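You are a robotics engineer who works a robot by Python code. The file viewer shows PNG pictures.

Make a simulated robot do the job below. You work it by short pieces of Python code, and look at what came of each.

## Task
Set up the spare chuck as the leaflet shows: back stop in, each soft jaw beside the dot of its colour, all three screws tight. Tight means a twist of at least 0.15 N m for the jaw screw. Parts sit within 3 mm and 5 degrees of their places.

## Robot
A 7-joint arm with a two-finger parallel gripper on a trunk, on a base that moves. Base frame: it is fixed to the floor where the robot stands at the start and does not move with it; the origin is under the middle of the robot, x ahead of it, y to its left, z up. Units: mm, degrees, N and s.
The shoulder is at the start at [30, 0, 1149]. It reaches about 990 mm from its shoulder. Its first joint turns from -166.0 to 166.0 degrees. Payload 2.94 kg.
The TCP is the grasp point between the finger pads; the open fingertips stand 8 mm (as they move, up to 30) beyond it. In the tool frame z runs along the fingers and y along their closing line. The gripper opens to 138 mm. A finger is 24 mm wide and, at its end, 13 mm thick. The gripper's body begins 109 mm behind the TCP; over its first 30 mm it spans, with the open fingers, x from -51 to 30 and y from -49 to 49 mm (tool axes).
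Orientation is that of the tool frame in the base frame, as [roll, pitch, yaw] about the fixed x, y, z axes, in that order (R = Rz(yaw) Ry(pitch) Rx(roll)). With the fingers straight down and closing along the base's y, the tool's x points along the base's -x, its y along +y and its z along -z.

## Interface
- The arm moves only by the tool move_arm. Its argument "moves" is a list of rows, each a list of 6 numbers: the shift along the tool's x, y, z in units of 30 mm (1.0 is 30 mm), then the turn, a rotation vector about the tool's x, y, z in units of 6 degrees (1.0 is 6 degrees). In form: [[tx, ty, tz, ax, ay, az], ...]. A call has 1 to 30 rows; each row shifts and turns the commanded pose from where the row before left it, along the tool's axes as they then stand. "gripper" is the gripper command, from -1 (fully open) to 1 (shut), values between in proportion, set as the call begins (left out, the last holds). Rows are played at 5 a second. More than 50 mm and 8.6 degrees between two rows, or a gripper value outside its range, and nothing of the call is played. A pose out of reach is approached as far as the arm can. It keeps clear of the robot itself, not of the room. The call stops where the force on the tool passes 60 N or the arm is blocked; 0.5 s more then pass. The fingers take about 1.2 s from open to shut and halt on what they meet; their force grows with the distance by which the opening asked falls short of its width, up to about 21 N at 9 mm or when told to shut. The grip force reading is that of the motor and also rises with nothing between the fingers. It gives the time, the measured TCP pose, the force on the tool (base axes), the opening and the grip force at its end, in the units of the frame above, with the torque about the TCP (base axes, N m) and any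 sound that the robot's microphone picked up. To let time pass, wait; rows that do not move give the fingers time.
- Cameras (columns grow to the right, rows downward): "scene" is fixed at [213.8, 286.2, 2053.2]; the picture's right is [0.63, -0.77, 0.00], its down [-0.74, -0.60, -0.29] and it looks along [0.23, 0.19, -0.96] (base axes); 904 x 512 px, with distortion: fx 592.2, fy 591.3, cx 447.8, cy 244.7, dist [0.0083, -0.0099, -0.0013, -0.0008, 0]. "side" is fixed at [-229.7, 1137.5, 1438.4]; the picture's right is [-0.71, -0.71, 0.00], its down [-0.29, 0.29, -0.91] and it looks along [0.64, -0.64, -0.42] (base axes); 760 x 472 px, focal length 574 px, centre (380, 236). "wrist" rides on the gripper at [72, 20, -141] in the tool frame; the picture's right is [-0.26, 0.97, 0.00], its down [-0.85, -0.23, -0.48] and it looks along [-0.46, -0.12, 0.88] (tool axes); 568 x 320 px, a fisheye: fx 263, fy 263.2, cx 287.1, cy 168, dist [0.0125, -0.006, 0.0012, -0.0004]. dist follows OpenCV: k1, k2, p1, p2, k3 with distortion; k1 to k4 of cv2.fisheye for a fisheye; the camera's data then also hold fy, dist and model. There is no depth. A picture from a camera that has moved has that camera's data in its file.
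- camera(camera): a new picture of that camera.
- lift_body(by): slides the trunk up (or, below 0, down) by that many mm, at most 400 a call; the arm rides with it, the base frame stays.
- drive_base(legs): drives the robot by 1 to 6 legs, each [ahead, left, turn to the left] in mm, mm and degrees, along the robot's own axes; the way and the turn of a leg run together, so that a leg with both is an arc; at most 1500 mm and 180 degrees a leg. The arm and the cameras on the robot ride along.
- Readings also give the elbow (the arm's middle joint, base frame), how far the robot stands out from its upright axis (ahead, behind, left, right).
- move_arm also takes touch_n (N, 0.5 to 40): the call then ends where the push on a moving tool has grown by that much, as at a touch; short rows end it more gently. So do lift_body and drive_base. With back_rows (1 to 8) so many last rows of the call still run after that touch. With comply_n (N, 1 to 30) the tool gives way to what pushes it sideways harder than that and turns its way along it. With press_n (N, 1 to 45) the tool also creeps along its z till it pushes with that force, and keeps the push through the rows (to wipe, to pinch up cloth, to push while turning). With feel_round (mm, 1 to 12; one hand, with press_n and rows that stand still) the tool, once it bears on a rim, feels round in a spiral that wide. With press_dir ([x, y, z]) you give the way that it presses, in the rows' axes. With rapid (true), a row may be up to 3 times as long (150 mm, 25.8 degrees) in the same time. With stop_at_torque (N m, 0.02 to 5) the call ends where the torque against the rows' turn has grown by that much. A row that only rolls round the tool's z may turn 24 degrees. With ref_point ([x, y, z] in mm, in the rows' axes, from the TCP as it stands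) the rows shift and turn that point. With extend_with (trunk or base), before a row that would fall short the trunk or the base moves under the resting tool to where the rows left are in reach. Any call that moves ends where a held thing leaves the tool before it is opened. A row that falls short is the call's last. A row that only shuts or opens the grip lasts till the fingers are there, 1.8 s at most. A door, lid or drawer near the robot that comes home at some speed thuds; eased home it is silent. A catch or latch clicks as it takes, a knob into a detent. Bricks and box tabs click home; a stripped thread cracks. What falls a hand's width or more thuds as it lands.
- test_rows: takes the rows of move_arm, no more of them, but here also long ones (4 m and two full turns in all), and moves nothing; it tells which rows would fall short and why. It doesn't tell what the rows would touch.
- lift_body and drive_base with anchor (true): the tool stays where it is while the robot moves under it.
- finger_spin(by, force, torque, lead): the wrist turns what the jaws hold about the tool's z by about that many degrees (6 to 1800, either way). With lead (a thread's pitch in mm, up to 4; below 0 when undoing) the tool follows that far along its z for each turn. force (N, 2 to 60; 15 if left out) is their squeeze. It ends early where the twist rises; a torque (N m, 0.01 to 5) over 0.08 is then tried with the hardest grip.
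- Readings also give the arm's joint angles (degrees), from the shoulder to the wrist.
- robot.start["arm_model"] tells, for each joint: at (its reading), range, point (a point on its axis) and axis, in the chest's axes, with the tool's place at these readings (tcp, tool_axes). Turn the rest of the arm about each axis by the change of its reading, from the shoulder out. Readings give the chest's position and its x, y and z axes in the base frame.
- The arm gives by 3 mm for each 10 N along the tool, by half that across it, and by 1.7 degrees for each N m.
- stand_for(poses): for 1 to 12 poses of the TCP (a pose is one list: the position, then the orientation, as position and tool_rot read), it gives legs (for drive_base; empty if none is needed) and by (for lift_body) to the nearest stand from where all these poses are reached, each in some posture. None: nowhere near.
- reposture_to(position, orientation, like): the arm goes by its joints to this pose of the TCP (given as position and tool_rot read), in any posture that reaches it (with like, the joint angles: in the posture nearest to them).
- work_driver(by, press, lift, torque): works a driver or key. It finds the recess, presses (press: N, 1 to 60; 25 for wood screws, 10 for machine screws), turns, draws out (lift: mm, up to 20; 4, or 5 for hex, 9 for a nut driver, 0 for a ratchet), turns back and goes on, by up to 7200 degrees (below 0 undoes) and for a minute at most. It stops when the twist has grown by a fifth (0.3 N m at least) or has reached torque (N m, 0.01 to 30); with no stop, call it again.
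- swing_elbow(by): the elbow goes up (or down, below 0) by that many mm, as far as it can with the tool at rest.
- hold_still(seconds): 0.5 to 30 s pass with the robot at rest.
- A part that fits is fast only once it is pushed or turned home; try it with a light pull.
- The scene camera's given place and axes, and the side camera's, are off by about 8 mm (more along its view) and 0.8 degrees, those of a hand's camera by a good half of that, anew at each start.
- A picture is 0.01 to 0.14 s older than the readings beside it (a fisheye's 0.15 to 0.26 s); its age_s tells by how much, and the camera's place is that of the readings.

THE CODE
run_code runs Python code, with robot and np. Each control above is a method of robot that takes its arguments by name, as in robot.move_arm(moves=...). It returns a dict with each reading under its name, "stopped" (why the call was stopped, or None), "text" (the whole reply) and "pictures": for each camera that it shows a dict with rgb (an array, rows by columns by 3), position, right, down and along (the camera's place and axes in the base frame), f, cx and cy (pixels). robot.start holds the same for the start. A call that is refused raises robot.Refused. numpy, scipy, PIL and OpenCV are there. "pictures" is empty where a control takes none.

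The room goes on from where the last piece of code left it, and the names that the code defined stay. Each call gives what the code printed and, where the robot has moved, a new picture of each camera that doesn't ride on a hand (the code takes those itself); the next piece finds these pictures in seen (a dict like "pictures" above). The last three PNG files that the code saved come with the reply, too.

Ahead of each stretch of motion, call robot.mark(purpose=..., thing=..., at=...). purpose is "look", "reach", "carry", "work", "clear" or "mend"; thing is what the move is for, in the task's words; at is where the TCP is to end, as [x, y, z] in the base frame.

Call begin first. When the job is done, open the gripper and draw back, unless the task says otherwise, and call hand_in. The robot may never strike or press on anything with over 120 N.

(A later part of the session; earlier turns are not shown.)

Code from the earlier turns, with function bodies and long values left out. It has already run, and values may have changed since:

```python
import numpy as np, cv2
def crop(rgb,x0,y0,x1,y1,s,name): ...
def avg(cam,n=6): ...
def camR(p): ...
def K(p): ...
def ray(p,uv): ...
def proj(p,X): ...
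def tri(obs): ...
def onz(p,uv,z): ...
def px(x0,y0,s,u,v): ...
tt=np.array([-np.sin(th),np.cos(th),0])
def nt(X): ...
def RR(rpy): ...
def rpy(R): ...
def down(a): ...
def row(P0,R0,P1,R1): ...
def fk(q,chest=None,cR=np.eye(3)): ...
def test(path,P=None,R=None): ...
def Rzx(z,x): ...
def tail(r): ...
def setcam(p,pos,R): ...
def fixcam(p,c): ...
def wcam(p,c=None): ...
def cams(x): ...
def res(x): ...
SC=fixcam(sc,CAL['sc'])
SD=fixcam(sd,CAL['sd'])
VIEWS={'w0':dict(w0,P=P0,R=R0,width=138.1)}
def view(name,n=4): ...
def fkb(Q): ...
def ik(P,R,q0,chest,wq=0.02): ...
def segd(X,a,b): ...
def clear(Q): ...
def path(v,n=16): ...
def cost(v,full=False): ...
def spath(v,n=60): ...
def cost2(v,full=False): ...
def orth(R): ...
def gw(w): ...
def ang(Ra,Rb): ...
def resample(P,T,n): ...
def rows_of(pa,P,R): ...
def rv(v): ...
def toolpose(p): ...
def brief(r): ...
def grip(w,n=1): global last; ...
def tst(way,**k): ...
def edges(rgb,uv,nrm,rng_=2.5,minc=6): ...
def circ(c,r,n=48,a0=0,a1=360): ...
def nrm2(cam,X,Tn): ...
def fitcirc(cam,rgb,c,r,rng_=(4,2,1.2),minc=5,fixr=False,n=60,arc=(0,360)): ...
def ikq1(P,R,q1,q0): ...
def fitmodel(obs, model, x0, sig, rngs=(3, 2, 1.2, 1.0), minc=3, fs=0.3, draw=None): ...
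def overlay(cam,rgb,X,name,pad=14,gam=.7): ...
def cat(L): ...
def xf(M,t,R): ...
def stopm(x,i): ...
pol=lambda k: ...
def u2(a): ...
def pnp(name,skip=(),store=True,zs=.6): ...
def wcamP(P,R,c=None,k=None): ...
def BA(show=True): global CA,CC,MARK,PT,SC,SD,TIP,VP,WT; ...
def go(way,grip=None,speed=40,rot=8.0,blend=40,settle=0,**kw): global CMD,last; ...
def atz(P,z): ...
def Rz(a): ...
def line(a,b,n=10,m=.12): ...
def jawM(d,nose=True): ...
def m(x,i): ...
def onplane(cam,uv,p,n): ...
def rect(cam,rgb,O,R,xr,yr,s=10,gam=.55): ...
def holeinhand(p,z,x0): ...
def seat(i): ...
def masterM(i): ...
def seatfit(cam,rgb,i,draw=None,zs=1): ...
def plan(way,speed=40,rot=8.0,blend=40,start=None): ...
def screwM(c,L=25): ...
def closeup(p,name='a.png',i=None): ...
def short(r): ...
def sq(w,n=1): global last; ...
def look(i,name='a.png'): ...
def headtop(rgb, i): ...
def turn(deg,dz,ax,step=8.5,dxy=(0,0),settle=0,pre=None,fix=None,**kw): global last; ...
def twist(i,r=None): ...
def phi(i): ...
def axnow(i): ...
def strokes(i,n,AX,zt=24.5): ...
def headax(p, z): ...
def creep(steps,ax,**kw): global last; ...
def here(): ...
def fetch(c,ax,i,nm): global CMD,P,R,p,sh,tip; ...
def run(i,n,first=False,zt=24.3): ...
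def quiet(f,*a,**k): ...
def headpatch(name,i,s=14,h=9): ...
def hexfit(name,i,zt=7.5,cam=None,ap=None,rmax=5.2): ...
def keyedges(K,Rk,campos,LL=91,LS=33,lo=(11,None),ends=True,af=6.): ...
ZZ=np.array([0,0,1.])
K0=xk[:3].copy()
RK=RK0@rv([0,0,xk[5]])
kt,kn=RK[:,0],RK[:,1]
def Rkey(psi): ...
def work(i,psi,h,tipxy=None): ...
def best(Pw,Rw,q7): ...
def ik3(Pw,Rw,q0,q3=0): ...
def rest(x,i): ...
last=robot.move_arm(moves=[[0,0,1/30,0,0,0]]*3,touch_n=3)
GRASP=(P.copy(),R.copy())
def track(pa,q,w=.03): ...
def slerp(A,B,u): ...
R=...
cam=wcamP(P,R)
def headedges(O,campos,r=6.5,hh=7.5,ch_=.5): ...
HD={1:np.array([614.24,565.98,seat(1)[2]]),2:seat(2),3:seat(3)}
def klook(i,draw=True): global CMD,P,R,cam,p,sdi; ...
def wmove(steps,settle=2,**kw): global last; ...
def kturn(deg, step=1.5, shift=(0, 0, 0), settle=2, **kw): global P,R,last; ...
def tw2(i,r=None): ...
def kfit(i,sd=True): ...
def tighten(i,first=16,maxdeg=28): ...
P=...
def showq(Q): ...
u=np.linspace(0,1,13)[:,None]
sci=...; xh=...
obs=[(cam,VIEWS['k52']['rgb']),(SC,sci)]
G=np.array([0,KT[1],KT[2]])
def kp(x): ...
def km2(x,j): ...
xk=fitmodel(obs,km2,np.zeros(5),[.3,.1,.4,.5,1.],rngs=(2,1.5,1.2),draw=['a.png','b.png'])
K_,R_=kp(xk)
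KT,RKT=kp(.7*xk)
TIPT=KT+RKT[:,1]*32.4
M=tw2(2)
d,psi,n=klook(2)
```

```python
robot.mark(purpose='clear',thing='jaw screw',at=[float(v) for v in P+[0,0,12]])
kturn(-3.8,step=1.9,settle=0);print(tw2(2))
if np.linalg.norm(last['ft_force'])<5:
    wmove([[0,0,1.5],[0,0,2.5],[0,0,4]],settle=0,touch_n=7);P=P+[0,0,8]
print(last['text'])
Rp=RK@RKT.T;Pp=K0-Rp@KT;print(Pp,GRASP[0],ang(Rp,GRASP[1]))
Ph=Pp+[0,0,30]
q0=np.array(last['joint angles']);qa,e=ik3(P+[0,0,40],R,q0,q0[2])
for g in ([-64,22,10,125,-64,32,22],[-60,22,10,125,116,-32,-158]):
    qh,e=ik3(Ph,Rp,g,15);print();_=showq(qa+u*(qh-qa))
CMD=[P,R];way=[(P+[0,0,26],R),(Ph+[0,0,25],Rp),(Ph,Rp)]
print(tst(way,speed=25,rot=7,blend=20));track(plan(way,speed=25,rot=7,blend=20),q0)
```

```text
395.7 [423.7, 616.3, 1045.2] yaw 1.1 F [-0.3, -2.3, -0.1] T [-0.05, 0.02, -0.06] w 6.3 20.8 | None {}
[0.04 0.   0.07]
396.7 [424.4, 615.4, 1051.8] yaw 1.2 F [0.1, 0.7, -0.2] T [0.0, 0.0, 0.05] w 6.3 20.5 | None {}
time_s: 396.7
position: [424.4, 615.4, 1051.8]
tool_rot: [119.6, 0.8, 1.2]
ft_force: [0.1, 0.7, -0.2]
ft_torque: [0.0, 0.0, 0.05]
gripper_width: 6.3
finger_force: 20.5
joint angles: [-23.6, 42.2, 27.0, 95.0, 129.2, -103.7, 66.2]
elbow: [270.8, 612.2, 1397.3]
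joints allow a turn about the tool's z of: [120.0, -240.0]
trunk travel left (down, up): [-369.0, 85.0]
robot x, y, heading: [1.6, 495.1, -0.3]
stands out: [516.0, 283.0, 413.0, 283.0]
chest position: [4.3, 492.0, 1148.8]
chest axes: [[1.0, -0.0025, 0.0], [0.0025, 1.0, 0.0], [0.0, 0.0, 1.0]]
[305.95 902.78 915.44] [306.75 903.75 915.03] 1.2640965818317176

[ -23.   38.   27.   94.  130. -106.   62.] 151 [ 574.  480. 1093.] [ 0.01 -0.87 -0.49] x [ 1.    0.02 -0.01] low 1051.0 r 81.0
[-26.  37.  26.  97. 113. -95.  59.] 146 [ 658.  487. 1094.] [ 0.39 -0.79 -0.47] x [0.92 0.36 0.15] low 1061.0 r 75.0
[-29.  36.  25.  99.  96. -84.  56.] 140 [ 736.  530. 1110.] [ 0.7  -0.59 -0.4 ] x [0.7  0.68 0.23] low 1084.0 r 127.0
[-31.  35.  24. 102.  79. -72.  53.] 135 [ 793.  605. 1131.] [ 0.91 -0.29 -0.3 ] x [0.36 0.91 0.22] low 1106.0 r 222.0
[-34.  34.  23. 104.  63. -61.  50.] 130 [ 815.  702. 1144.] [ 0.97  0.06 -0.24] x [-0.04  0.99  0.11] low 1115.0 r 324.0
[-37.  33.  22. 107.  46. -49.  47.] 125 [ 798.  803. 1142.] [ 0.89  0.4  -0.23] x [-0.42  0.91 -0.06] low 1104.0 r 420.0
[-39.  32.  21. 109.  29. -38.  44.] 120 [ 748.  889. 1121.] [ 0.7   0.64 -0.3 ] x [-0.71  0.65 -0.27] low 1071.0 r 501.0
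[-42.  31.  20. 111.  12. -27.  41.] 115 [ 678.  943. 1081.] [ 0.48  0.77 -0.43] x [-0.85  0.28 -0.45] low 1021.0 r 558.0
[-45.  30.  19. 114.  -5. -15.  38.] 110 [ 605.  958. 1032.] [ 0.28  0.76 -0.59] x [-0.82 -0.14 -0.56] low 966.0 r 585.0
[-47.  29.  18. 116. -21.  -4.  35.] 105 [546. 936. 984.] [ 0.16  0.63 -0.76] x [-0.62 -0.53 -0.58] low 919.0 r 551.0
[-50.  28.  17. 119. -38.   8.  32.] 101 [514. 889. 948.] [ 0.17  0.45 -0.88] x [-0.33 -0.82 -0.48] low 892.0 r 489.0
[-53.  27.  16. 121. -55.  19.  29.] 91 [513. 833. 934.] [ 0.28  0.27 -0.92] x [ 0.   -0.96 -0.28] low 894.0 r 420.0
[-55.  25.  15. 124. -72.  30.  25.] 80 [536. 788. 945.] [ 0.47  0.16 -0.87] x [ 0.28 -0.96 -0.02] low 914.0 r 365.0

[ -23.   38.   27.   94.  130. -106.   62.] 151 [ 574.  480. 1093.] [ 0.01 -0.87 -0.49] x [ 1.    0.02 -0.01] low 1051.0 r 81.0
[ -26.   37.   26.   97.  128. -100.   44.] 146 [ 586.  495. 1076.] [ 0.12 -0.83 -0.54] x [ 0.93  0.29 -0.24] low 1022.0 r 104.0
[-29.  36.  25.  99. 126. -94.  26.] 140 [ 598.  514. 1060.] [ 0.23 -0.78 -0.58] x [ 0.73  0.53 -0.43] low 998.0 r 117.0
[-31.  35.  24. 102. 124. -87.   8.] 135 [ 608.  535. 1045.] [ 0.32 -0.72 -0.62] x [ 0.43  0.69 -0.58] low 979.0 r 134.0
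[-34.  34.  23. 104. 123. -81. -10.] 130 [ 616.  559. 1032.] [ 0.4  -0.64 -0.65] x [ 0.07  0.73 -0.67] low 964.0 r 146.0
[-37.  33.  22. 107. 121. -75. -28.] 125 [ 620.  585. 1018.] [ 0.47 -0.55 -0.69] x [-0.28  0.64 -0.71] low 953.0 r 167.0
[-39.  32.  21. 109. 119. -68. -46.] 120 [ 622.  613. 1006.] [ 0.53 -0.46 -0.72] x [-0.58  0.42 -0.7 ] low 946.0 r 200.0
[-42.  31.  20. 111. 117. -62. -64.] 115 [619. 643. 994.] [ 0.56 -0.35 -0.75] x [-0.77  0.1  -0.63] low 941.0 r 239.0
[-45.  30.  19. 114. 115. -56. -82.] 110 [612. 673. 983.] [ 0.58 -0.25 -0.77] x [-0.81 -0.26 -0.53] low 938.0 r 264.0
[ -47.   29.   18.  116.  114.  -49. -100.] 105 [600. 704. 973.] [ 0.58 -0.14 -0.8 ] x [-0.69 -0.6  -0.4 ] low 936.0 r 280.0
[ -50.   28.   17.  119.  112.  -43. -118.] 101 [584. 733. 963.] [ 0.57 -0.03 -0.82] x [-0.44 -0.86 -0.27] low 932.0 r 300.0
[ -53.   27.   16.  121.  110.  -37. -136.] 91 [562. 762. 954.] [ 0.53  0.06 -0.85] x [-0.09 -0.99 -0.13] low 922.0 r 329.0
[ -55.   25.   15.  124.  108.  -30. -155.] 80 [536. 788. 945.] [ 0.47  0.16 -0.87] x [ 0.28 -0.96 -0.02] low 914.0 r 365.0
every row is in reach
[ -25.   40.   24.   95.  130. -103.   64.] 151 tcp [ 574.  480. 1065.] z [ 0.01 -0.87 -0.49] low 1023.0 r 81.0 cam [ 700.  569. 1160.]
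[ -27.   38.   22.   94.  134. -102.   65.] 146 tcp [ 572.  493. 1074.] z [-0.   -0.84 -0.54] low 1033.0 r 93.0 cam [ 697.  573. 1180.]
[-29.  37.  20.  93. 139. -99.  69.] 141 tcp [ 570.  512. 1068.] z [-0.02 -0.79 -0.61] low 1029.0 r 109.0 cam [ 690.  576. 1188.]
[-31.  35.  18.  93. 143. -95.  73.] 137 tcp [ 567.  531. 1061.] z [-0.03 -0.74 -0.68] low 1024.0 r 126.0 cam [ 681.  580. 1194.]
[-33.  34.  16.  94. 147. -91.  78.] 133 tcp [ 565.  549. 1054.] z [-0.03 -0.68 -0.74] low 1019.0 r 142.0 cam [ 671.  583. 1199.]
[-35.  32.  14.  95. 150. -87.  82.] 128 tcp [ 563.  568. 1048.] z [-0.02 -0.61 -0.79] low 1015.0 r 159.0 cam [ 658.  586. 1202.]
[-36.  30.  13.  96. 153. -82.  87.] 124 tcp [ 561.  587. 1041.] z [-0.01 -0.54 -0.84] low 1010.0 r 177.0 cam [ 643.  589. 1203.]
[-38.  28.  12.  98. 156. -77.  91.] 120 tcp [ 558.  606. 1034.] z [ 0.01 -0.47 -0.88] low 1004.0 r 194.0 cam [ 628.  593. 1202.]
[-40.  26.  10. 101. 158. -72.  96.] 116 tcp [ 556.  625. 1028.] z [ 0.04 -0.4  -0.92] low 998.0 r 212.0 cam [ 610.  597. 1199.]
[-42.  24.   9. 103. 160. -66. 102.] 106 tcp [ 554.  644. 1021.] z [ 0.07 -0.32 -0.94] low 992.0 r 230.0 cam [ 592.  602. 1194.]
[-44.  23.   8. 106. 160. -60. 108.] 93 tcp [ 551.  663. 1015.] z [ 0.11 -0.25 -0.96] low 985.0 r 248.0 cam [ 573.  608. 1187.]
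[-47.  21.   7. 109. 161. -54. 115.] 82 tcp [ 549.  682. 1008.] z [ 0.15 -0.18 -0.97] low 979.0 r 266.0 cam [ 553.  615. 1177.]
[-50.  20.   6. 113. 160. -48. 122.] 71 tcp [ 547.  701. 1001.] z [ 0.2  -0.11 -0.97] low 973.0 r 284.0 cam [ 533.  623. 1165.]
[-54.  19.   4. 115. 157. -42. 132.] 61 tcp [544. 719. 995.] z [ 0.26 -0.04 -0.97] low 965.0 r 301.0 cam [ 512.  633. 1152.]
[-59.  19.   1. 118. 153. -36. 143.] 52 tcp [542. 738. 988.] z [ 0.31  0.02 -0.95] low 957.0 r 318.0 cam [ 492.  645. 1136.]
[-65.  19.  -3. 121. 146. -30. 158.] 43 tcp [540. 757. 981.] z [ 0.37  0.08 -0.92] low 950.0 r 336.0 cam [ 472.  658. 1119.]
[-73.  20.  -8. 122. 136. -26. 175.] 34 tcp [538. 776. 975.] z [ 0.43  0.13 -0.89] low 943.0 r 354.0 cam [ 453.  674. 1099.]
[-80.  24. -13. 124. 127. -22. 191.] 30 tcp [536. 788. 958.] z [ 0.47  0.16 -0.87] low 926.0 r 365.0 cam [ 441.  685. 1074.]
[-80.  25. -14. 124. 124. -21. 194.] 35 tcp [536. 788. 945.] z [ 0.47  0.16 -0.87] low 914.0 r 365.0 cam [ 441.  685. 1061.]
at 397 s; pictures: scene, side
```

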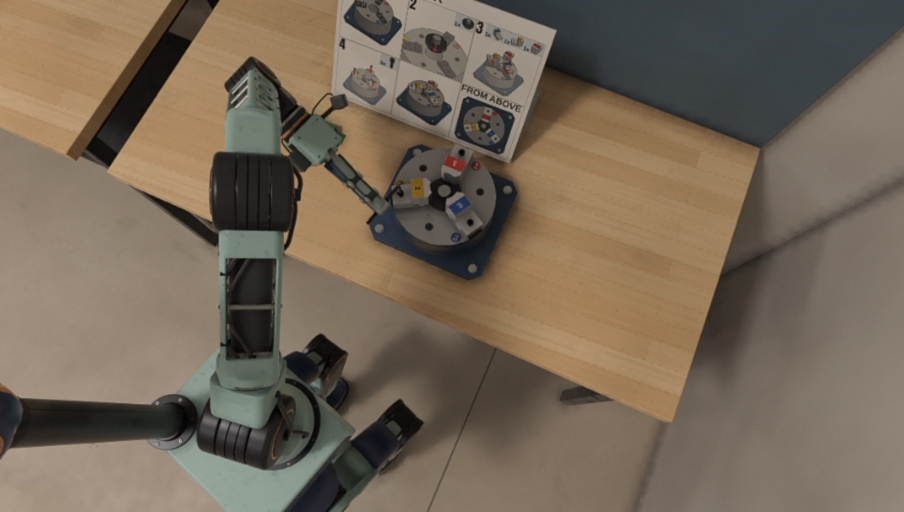

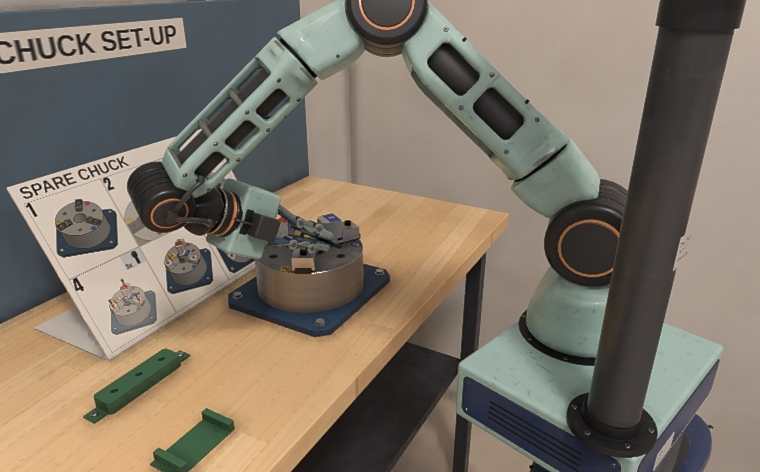

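```python
Pa=P+[0,0,42]+45*tt
qa,e=ik3(Pa,R,q0,q0[2]);qh,e=ik3(Ph,Rp,[-60,22,10,125,116,-32,-158],20);_=showq(qa+u*(qh-qa))
robot.mark(purpose='carry',thing='hex key',at=[float(v) for v in Pp])
go([(P+[0,0,24],R),(Pa,R)],speed=25,blend=12)
if not last['stopped']:
    try:
        last=robot.reposture_to(position=[float(v) for v in Ph],orientation=[float(v) for v in rpy(Rp)],like=[float(v) for v in qh]);brief(last)
        last=robot.hold_still(seconds=.5);p=view('kr1',6)
    except robot.Refused as e: print('refused',e)
```

```text
[ -28.   41.   27.   89.  132. -110.   64.] 147 [ 574.  525. 1095.] [ 0.01 -0.87 -0.49] x [ 1.    0.02 -0.01] low 1053.0 r 122.0
[ -30.   40.   26.   92.  130. -104.   46.] 142 [ 585.  536. 1078.] [ 0.12 -0.83 -0.54] x [ 0.93  0.29 -0.23] low 1024.0 r 144.0
[-32.  38.  26.  95. 128. -97.  28.] 138 [ 596.  551. 1062.] [ 0.23 -0.78 -0.58] x [ 0.73  0.53 -0.43] low 1000.0 r 151.0
[-34.  37.  25.  98. 126. -91.  10.] 133 [ 606.  568. 1047.] [ 0.32 -0.72 -0.62] x [ 0.44  0.69 -0.57] low 981.0 r 165.0
[-36.  36.  25. 100. 123. -84.  -9.] 129 [ 614.  588. 1034.] [ 0.41 -0.64 -0.65] x [ 0.09  0.74 -0.67] low 966.0 r 174.0
[-38.  35.  24. 103. 121. -78. -27.] 124 [ 619.  610. 1020.] [ 0.48 -0.55 -0.69] x [-0.27  0.65 -0.71] low 955.0 r 191.0
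[-40.  33.  24. 106. 119. -71. -45.] 120 [ 621.  634. 1008.] [ 0.53 -0.45 -0.72] x [-0.57  0.43 -0.7 ] low 947.0 r 220.0
[-42.  32.  23. 109. 117. -65. -63.] 116 [618. 660. 996.] [ 0.57 -0.35 -0.74] x [-0.76  0.11 -0.64] low 943.0 r 256.0
[-44.  31.  22. 112. 115. -58. -81.] 112 [612. 687. 985.] [ 0.59 -0.24 -0.77] x [-0.81 -0.25 -0.54] low 939.0 r 278.0
[-45.  30.  22. 115. 113. -52. -99.] 108 [600. 714. 974.] [ 0.59 -0.14 -0.8 ] x [-0.69 -0.59 -0.41] low 937.0 r 290.0
[ -47.   29.   21.  118.  110.  -45. -117.] 104 [584. 740. 964.] [ 0.57 -0.03 -0.82] x [-0.44 -0.85 -0.27] low 934.0 r 307.0
[ -49.   27.   21.  121.  108.  -39. -135.] 100 [562. 765. 954.] [ 0.53  0.07 -0.85] x [-0.1  -0.99 -0.14] low 923.0 r 332.0
[ -51.   26.   20.  124.  106.  -32. -153.] 90 [536. 788. 945.] [ 0.47  0.16 -0.87] x [ 0.28 -0.96 -0.02] low 914.0 r 365.0
{'stopped': None, 'time_s': 398.0, 'position': [413.9, 658.4, 1094.4], 'tool_rot': [119.6, 0.8, 1.2], 'ft_force': [-0.4, 0.0, -0.4], 'ft_torque': [-0.02, -0.01, -0.02], 'gripper_width': 6.3, 'finger_force': 20.7, 'joint angles': [-29.6, 41.0, 25.7, 88.3, 132.6, -110.1, 63.6]} {"joints allow a turn about the tool's z of": [120.0, -240.0]}
rows 4 err [ 1.41 -0.53 -0.52] 0.22
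refused it found no way there; nothing moved
at 398 s; pictures: scene, side
```

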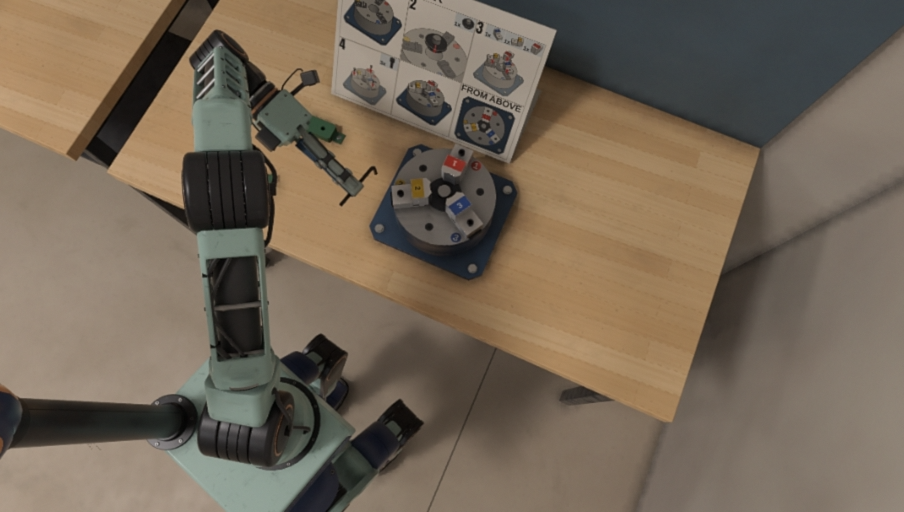

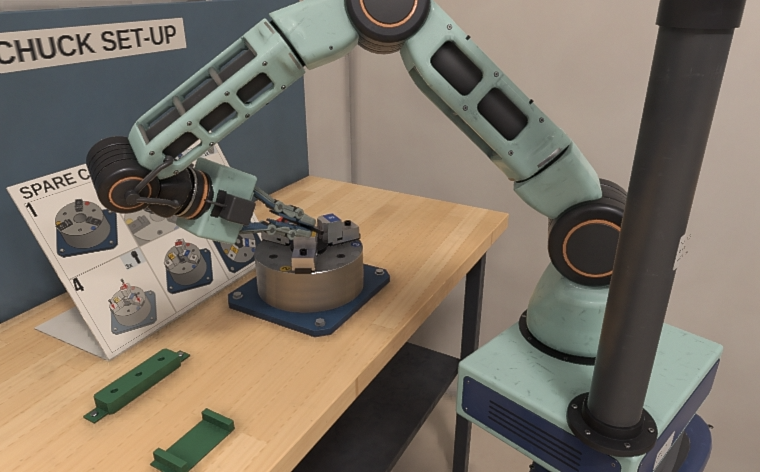

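```python
q0=np.array(last['joint angles']);qa,e=ik3(Pa,R,q0,q0[2]);qh,e=ik3(Pp+[0,0,45],Rp,qh,20)
Pq,Tq=quiet(showq,qa+u*(qh-qa));Pl=Pa+u*(Pp+[0,0,45]-Pa);Pq=.5*Pq+.5*Pl
way=[(Pq[k],Tq[k]) for k in range(1,13)]+[(Pp+[0,0,16],Rp)]
pa=plan(way,speed=22,rot=14,blend=12);t_=test(pa+[(Pp,Rp),(Pp-80*Rp[:,2],Rp)],*CMD)['text'];print(len(pa),t_);track(pa,q0)
if 'every row' in t_:
    go(way,speed=22,rot=14,blend=12,settle=3,rapid=True)
    p=view('kr1',8)
```

```text
22 every row is in reach
[ -31.   40.   24.   90.  133. -107.   57.] 141 tcp [ 575.  530. 1091.] z [ 0.05 -0.86 -0.51] low 1044.0 r 131.0 cam [ 700.  628. 1179.]
[ -33.   39.   24.   92.  132. -103.   46.] 138 tcp [ 577.  541. 1082.] z [ 0.12 -0.83 -0.54] low 1028.0 r 150.0 cam [ 696.  655. 1159.]
[ -34.   37.   24.   94.  131. -100.   34.] 134 tcp [ 580.  553. 1073.] z [ 0.18 -0.8  -0.57] low 1013.0 r 160.0 cam [ 687.  684. 1141.]
[-35.  36.  24.  97. 130. -96.  23.] 130 tcp [ 582.  565. 1065.] z [ 0.24 -0.77 -0.59] low 1001.0 r 170.0 cam [ 672.  712. 1123.]
[-37.  35.  24.  99. 129. -92.  12.] 126 tcp [ 583.  577. 1057.] z [ 0.3  -0.73 -0.62] low 991.0 r 181.0 cam [ 652.  738. 1108.]
[-38.  34.  23. 101. 128. -88.   1.] 123 tcp [ 585.  590. 1050.] z [ 0.35 -0.68 -0.64] low 982.0 r 192.0 cam [ 627.  761. 1094.]
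[-40.  33.  23. 103. 127. -84. -11.] 119 tcp [ 586.  603. 1042.] z [ 0.4  -0.63 -0.67] low 975.0 r 197.0 cam [ 600.  780. 1083.]
[-41.  32.  23. 105. 126. -80. -22.] 116 tcp [ 586.  616. 1035.] z [ 0.44 -0.58 -0.69] low 969.0 r 206.0 cam [ 569.  794. 1073.]
[-43.  31.  22. 107. 125. -76. -33.] 113 tcp [ 586.  630. 1028.] z [ 0.48 -0.52 -0.71] low 964.0 r 219.0 cam [ 538.  802. 1066.]
[-44.  30.  22. 109. 124. -72. -44.] 110 tcp [ 585.  644. 1022.] z [ 0.51 -0.46 -0.73] low 961.0 r 234.0 cam [ 508.  804. 1061.]
[-45.  29.  21. 111. 123. -68. -55.] 108 tcp [ 584.  658. 1015.] z [ 0.54 -0.4  -0.74] low 958.0 r 253.0 cam [ 479.  801. 1057.]
[-47.  28.  21. 112. 122. -65. -66.] 105 tcp [ 582.  672. 1009.] z [ 0.55 -0.34 -0.76] low 957.0 r 274.0 cam [ 454.  792. 1056.]
[-48.  27.  20. 114. 121. -61. -77.] 103 tcp [ 579.  687. 1002.] z [ 0.57 -0.28 -0.77] low 955.0 r 290.0 cam [ 432.  780. 1056.]
[-49.  26.  20. 116. 120. -57. -88.] 97 tcp [576. 701. 996.] z [ 0.58 -0.22 -0.79] low 954.0 r 298.0 cam [ 416.  765. 1057.]
[-50.  26.  20. 117. 118. -53. -99.] 92 tcp [571. 715. 990.] z [ 0.58 -0.15 -0.8 ] low 953.0 r 302.0 cam [ 406.  748. 1059.]
[ -51.   25.   19.  119.  117.  -49. -110.] 87 tcp [566. 729. 984.] z [ 0.57 -0.09 -0.82] low 952.0 r 308.0 cam [ 402.  731. 1062.]
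[ -52.   25.   19.  120.  116.  -45. -121.] 84 tcp [561. 743. 979.] z [ 0.56 -0.03 -0.83] low 948.0 r 316.0 cam [ 403.  715. 1065.]
[ -52.   24.   18.  121.  114.  -41. -132.] 80 tcp [554. 757. 973.] z [ 0.54  0.03 -0.84] low 942.0 r 327.0 cam [ 410.  701. 1068.]
[ -53.   24.   18.  122.  113.  -37. -143.] 78 tcp [547. 771. 968.] z [ 0.52  0.09 -0.85] low 936.0 r 341.0 cam [ 421.  691. 1072.]
[ -53.   24.   17.  123.  111.  -33. -154.] 76 tcp [539. 784. 962.] z [ 0.49  0.14 -0.86] low 930.0 r 358.0 cam [ 435.  685. 1074.]
[ -56.   26.   15.  124.  107.  -30. -154.] 82 tcp [536. 788. 942.] z [ 0.47  0.16 -0.87] low 910.0 r 365.0 cam [ 441.  685. 1058.]
[ -58.   27.   12.  124.  105.  -29. -151.] 84 tcp [536. 788. 931.] z [ 0.47  0.16 -0.87] low 900.0 r 365.0 cam [ 441.  685. 1047.]
{'stopped': None, 'time_s': 403.0, 'position': [306.1, 903.9, 930.6], 'tool_rot': [-150.0, 1.2, -73.7], 'ft_force': [0.0, 0.5, 0.3], 'ft_torque': [-0.01, 0.01, 0.04], 'gripper_width': 6.3, 'finger_force': 20.2, 'joint angles': [-16.3, 48.9, 65.3, 123.8, 84.8, -62.4, -146.8]} {'mean force': [0.22, 0.33, -0.49], "joints allow a turn about the tool's z of": [320.0, -20.0]}
rows 25 err [ 0.15  1.12 -0.84] 0.28
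at 403 s; pictures: scene, side, w.png
```

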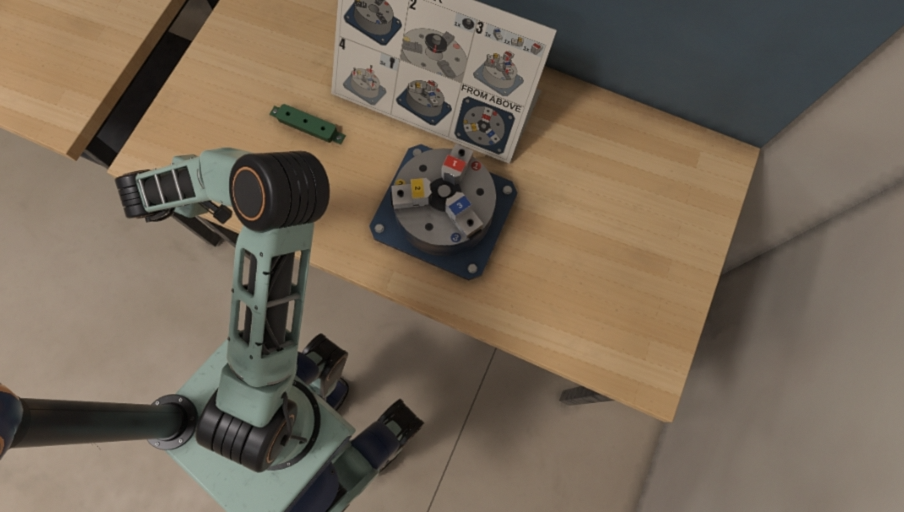

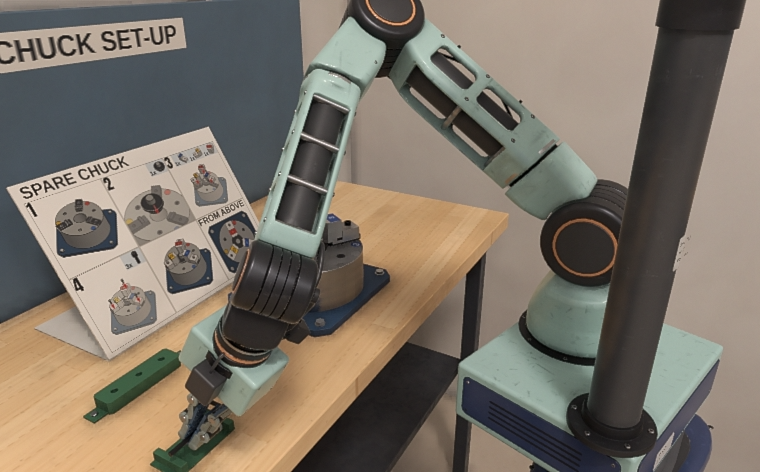

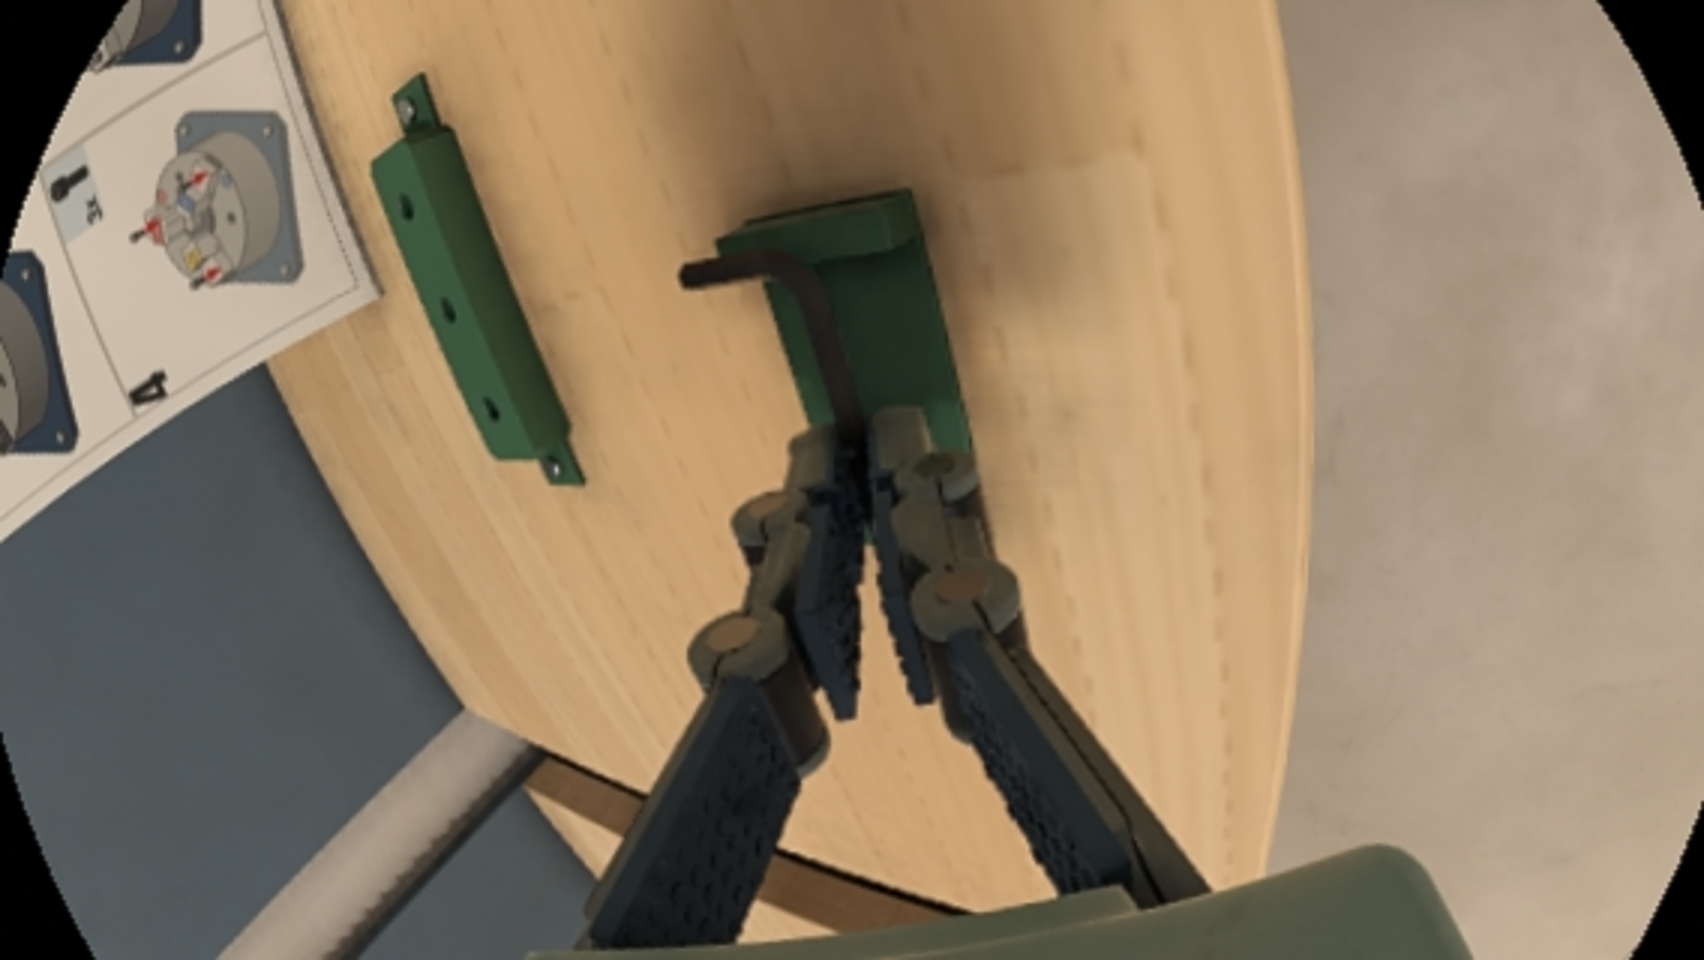

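```python
R4=GRASP[1];P4=K0-R4@np.array([52.33,.4,19.58]);c4=wcamP(P4,R4);print(P4,GRASP[0])
f_=lambda s,n,z:K0+s*kt+n*kn+z*ZZ
def restE(x): return cat([line(f_(2,x[0],-18.2),f_(30,x[0],-18.2),12,0),line(f_(16,x[1],-16.6),f_(48,x[1],-16.6),12,0),line(f_(x[2],-6,-18.2),f_(x[2],30,-18.2),12,0)])
xr=fitmodel([(c4,VIEWS['k4']['rgb'])],lambda x,i:restE(x),[-10,38,-6.],[2,2,3],rngs=(3,2,1.5))
P,R=toolpose(p);cam=wcamP(P,R)
xs=fitmodel([(cam,p['rgb'])],lambda x,i:(restE(xr)[0]-x,restE(xr)[1]),np.zeros(3),[1,1,.7],rngs=(3,2,1.5),draw=['a.png'])
P=P+xs;cam=wcamP(P,R)
for nm,s_ in(('corner',0),('at notch',81)): v=P+R@(KT+RKT[:,0]*s_)-K0-s_*kt;print(nm,'along',round(v@kt,2),'across',round(v@kn,2),'up',round(v[2],2))
overlay(cam,p['rgb'],keyedges(P+R@KT,R@RKT,cam['position'],91,32.4,lo=(11,38),af=5.52)[0],'b.png')
sdi=avg('side',8)['rgb'];overlay(SD,sdi,np.vstack([keyedges(P+R@KT,R@RKT,SD['position'],91,32.4,lo=(68,None),af=5.52)[0][:47],keyedges(K0,RK,SD['position'],91,32.4,lo=(68,None),af=5.52)[0][:47:3]]),'c.png',20,.6)
```

```text
[306.03 903.29 915.42] [306.75 903.75 915.03]
fit [-10.24  39.78  -5.67] sg [0.08 0.1  0.06] n 36 med 0.06 inl 1.0
fit [-0.33 -0.17  0.39] sg [0.21 0.13 0.34] n 36 med 0.08 inl 1.0
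a.png origin 241 48 scale 11
corner along -0.5 across 0.07 up 15.9
at notch along -0.5 across 0.23 up 16.23
b.png origin 212 69 scale 12
c.png origin 147 419 scale 14
at 403 s; pictures: a.png, b.png, c.png
```

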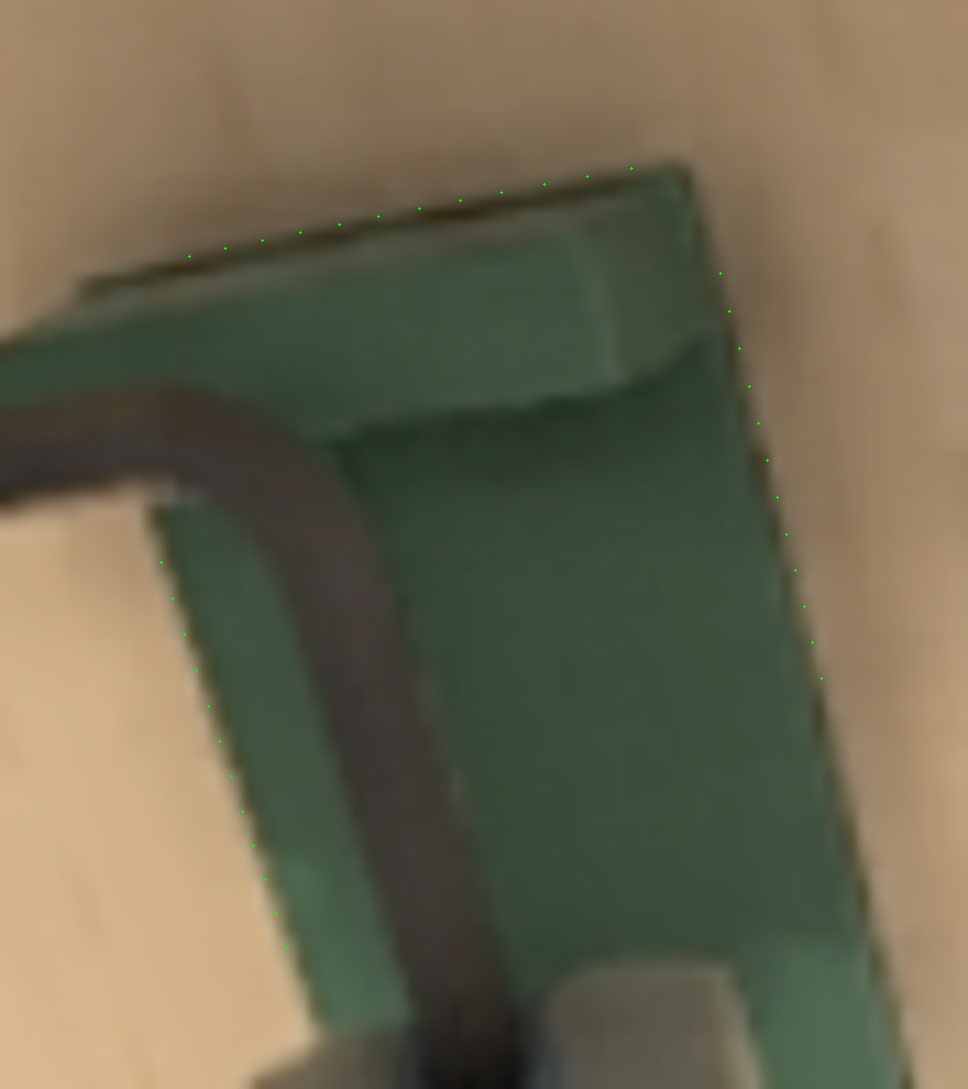

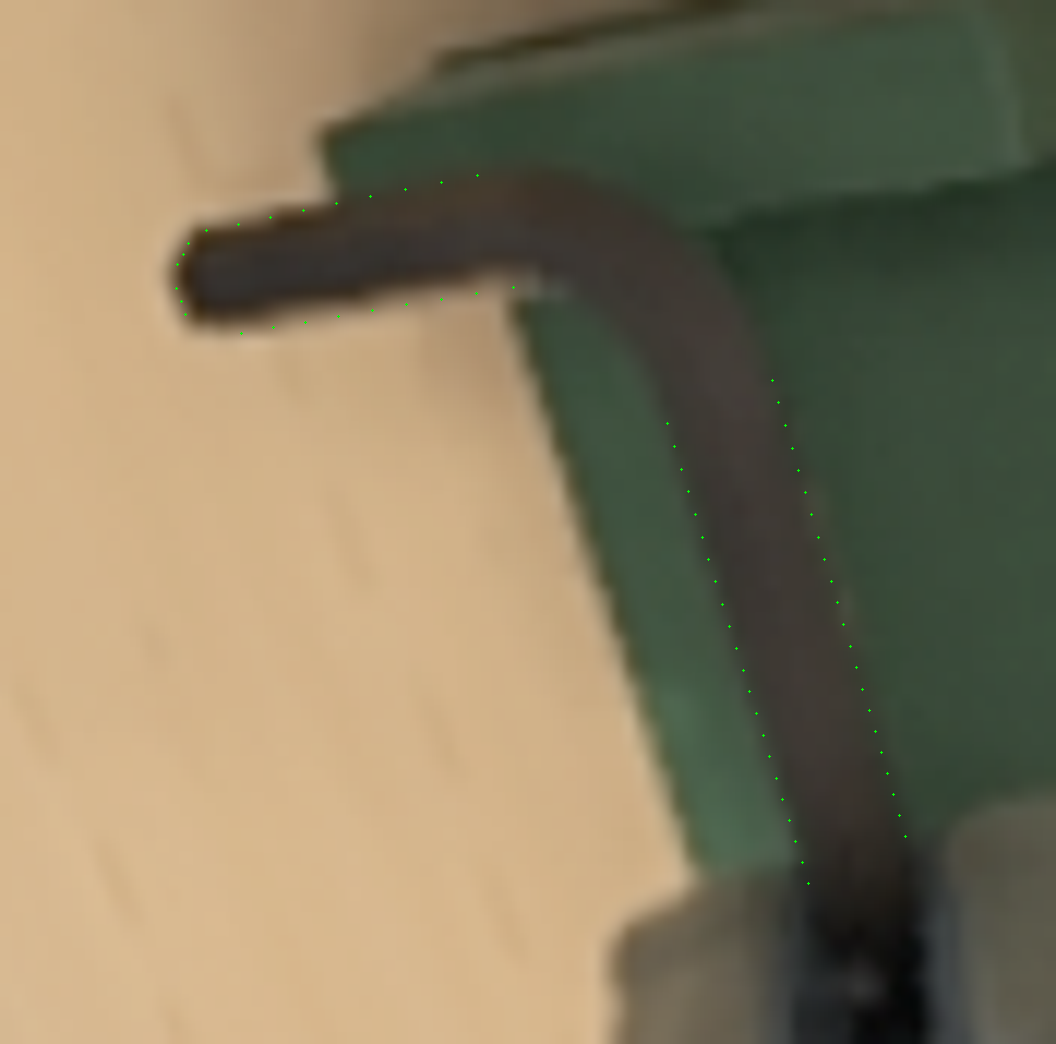

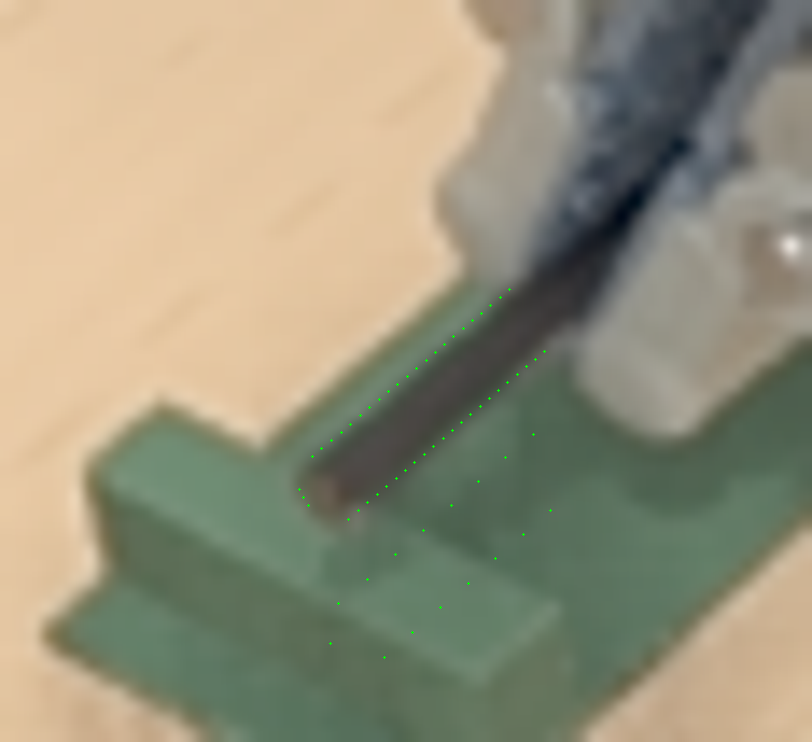

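```python
wmove([.5*kt-.1*kn-3*ZZ]+[[0,0,-4]]*2+[[0,0,-2],[0,0,-1.2],[0,0,-.8],[0,0,-.5],[0,0,-.4]],touch_n=2.5)
p=view('kr2',6);P,R=toolpose(p);cam=wcamP(P,R)
xs=fitmodel([(cam,p['rgb'])],lambda x,i:(restE(xr)[0]-x,restE(xr)[1]),np.zeros(3),[1,1,.7],rngs=(3,2,1.5));P=P+xs
for nm,s_ in(('corner',0),('far wall',81)): v=P+R@(KT+RKT[:,0]*s_)-K0-s_*kt;print(nm,'along',round(v@kt,2),'across',round(v@kn,2),'up',round(v[2],2))
crop(avg('side',6)['rgb'],140,380,260,472,8,'b.png')
```

```text
405.2 [305.7, 904.9, 915.8] yaw -73.7 F [0.21, 0.18, 1.01] T [0.05, 0.01, 0.01] w 6.3 20.2 | None {}
fit [ 0.25 -0.62  0.18] sg [0.21 0.13 0.32] n 36 med 0.1 inl 1.0
corner along 0.87 across 0.18 up 0.44
far wall along 0.87 across 0.37 up 1.02
at 405 s; pictures: scene, side, w.png, b.png
```

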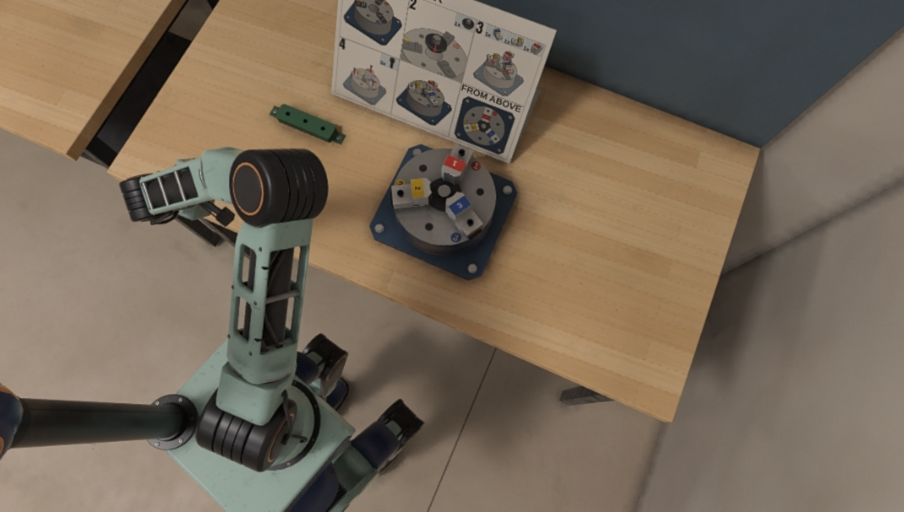

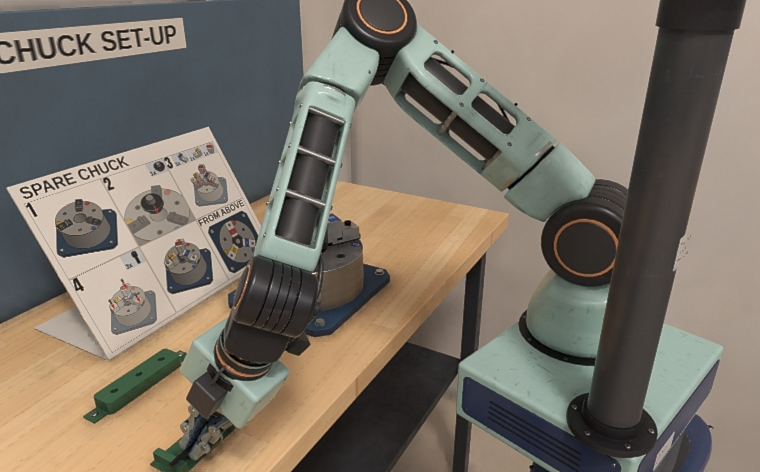

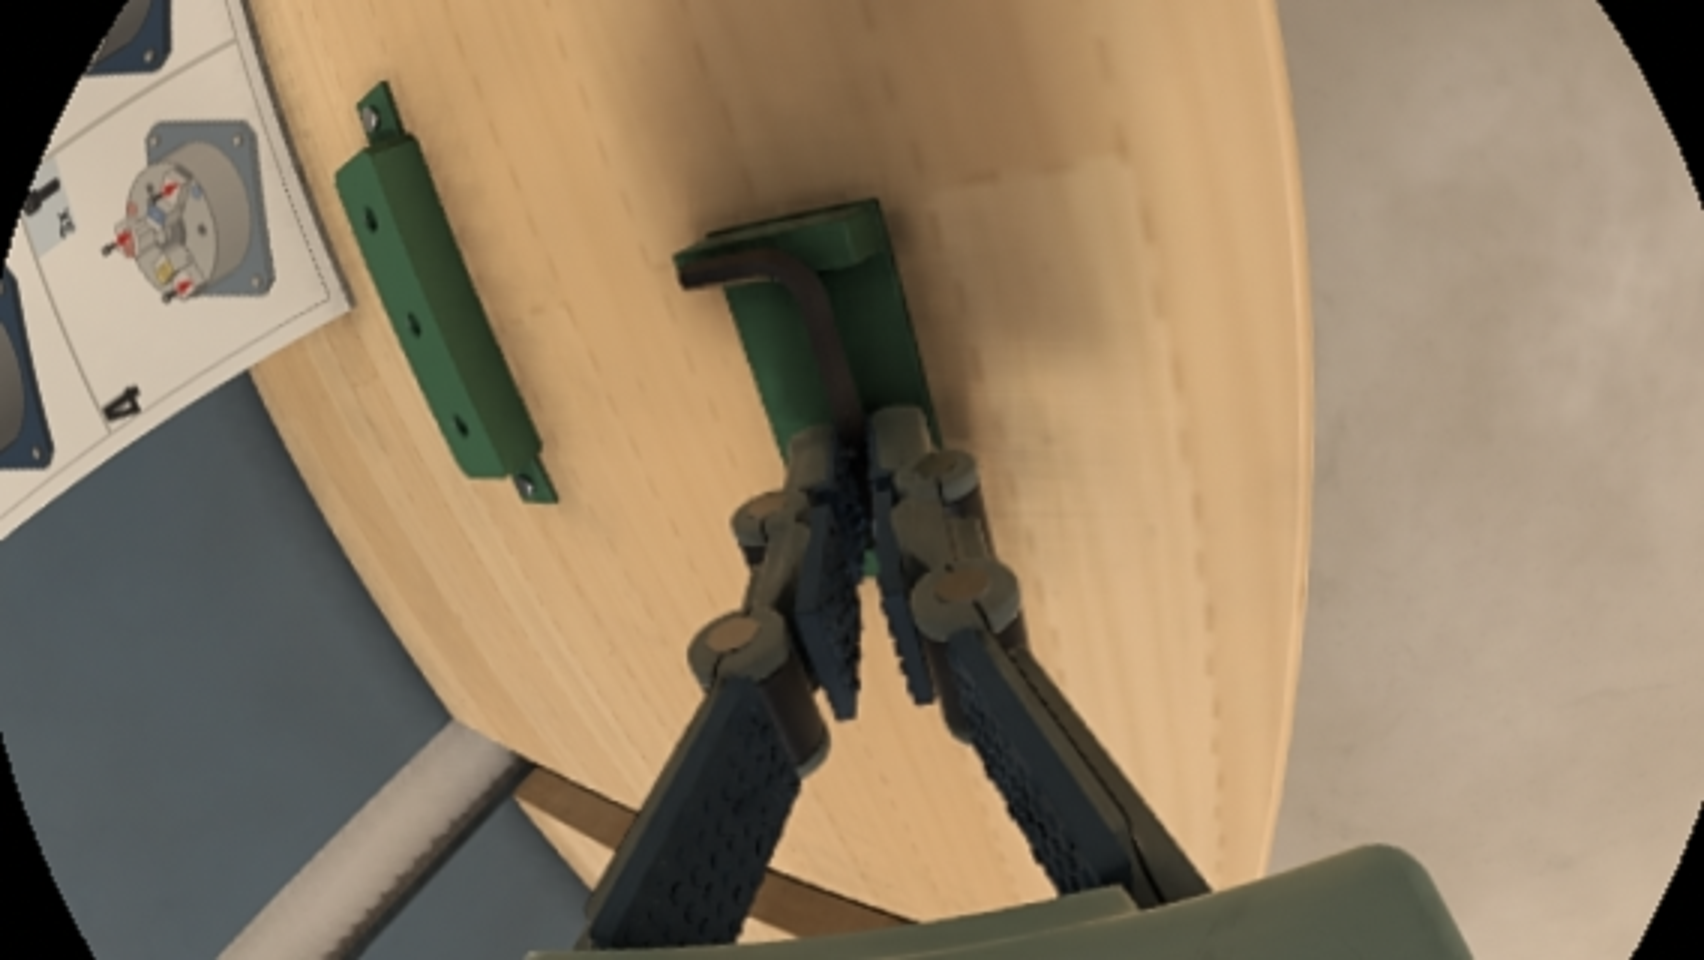

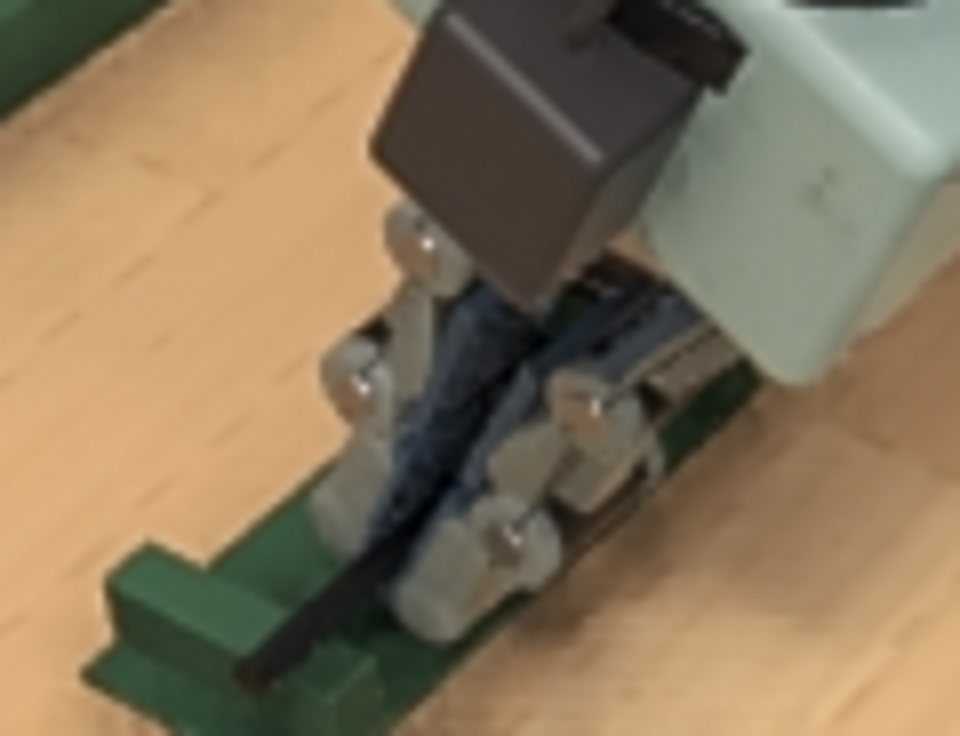

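```python
CMD=[P,R];Pe=P-70*R[:,2]+[0,0,90]+30*tt
print(tst([(P-45*R[:,2],R),(Pe,R)]))
robot.mark(purpose='clear',thing='hex key',at=[float(v) for v in Pe])
sq(12.2,2)
go([(P-45*R[:,2],R)],speed=15)
if not last['stopped']: go([(Pe,R)],grip=138,speed=22,settle=2)
p=view('end',8);sdi=avg('side',10)['rgb'];sci=avg('scene',10)['rgb']
crop(sci,360,130,540,290,6,'a.png');crop(sdi,130,190,400,472,4,'b.png')
```

```text
every row is in reach
406.0 [305.7, 904.5, 915.6] yaw -73.7 F [0.02, 0.55, 0.34] T [0.0, 0.0, 0.0] w 12.0 0.1 | None {}
{'stopped': None, 'time_s': 407.2, 'position': [284.7, 896.7, 954.0], 'tool_rot': [-149.9, 1.4, -73.7], 'ft_force': [0.0, -0.2, 0.7], 'ft_torque': [0.0, 0.01, 0.02], 'gripper_width': 12.0, 'finger_force': 0.1, 'joint angles': [-15.6, 45.5, 69.1, 126.1, 88.8, -63.5, -146.2]} {"joints allow a turn about the tool's z of": [320.0, -20.0]}
rows 4 err [ 0.13  0.35 -1.14] 0.04
{'stopped': None, 'time_s': 409.0, 'position': [265.6, 923.1, 1065.0], 'tool_rot': [-150.1, 1.2, -73.6], 'ft_force': [-0.2, 0.3, -0.4], 'ft_torque': [0.03, -0.04, 0.04], 'gripper_width': 137.5, 'finger_force': 0.1, 'joint angles': [-12.0, 37.4, 82.0, 117.0, 106.2, -70.0, -160.2]} {'mean force': [0.17, 0.15, 0.34], "joints allow a turn about the tool's z of": [350.0, -10.0]}
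rows 9 err [ 0.94  1.86 -1.75] 0.29
at 409 s; pictures: scene, side, w.png, a.png, b.png
```

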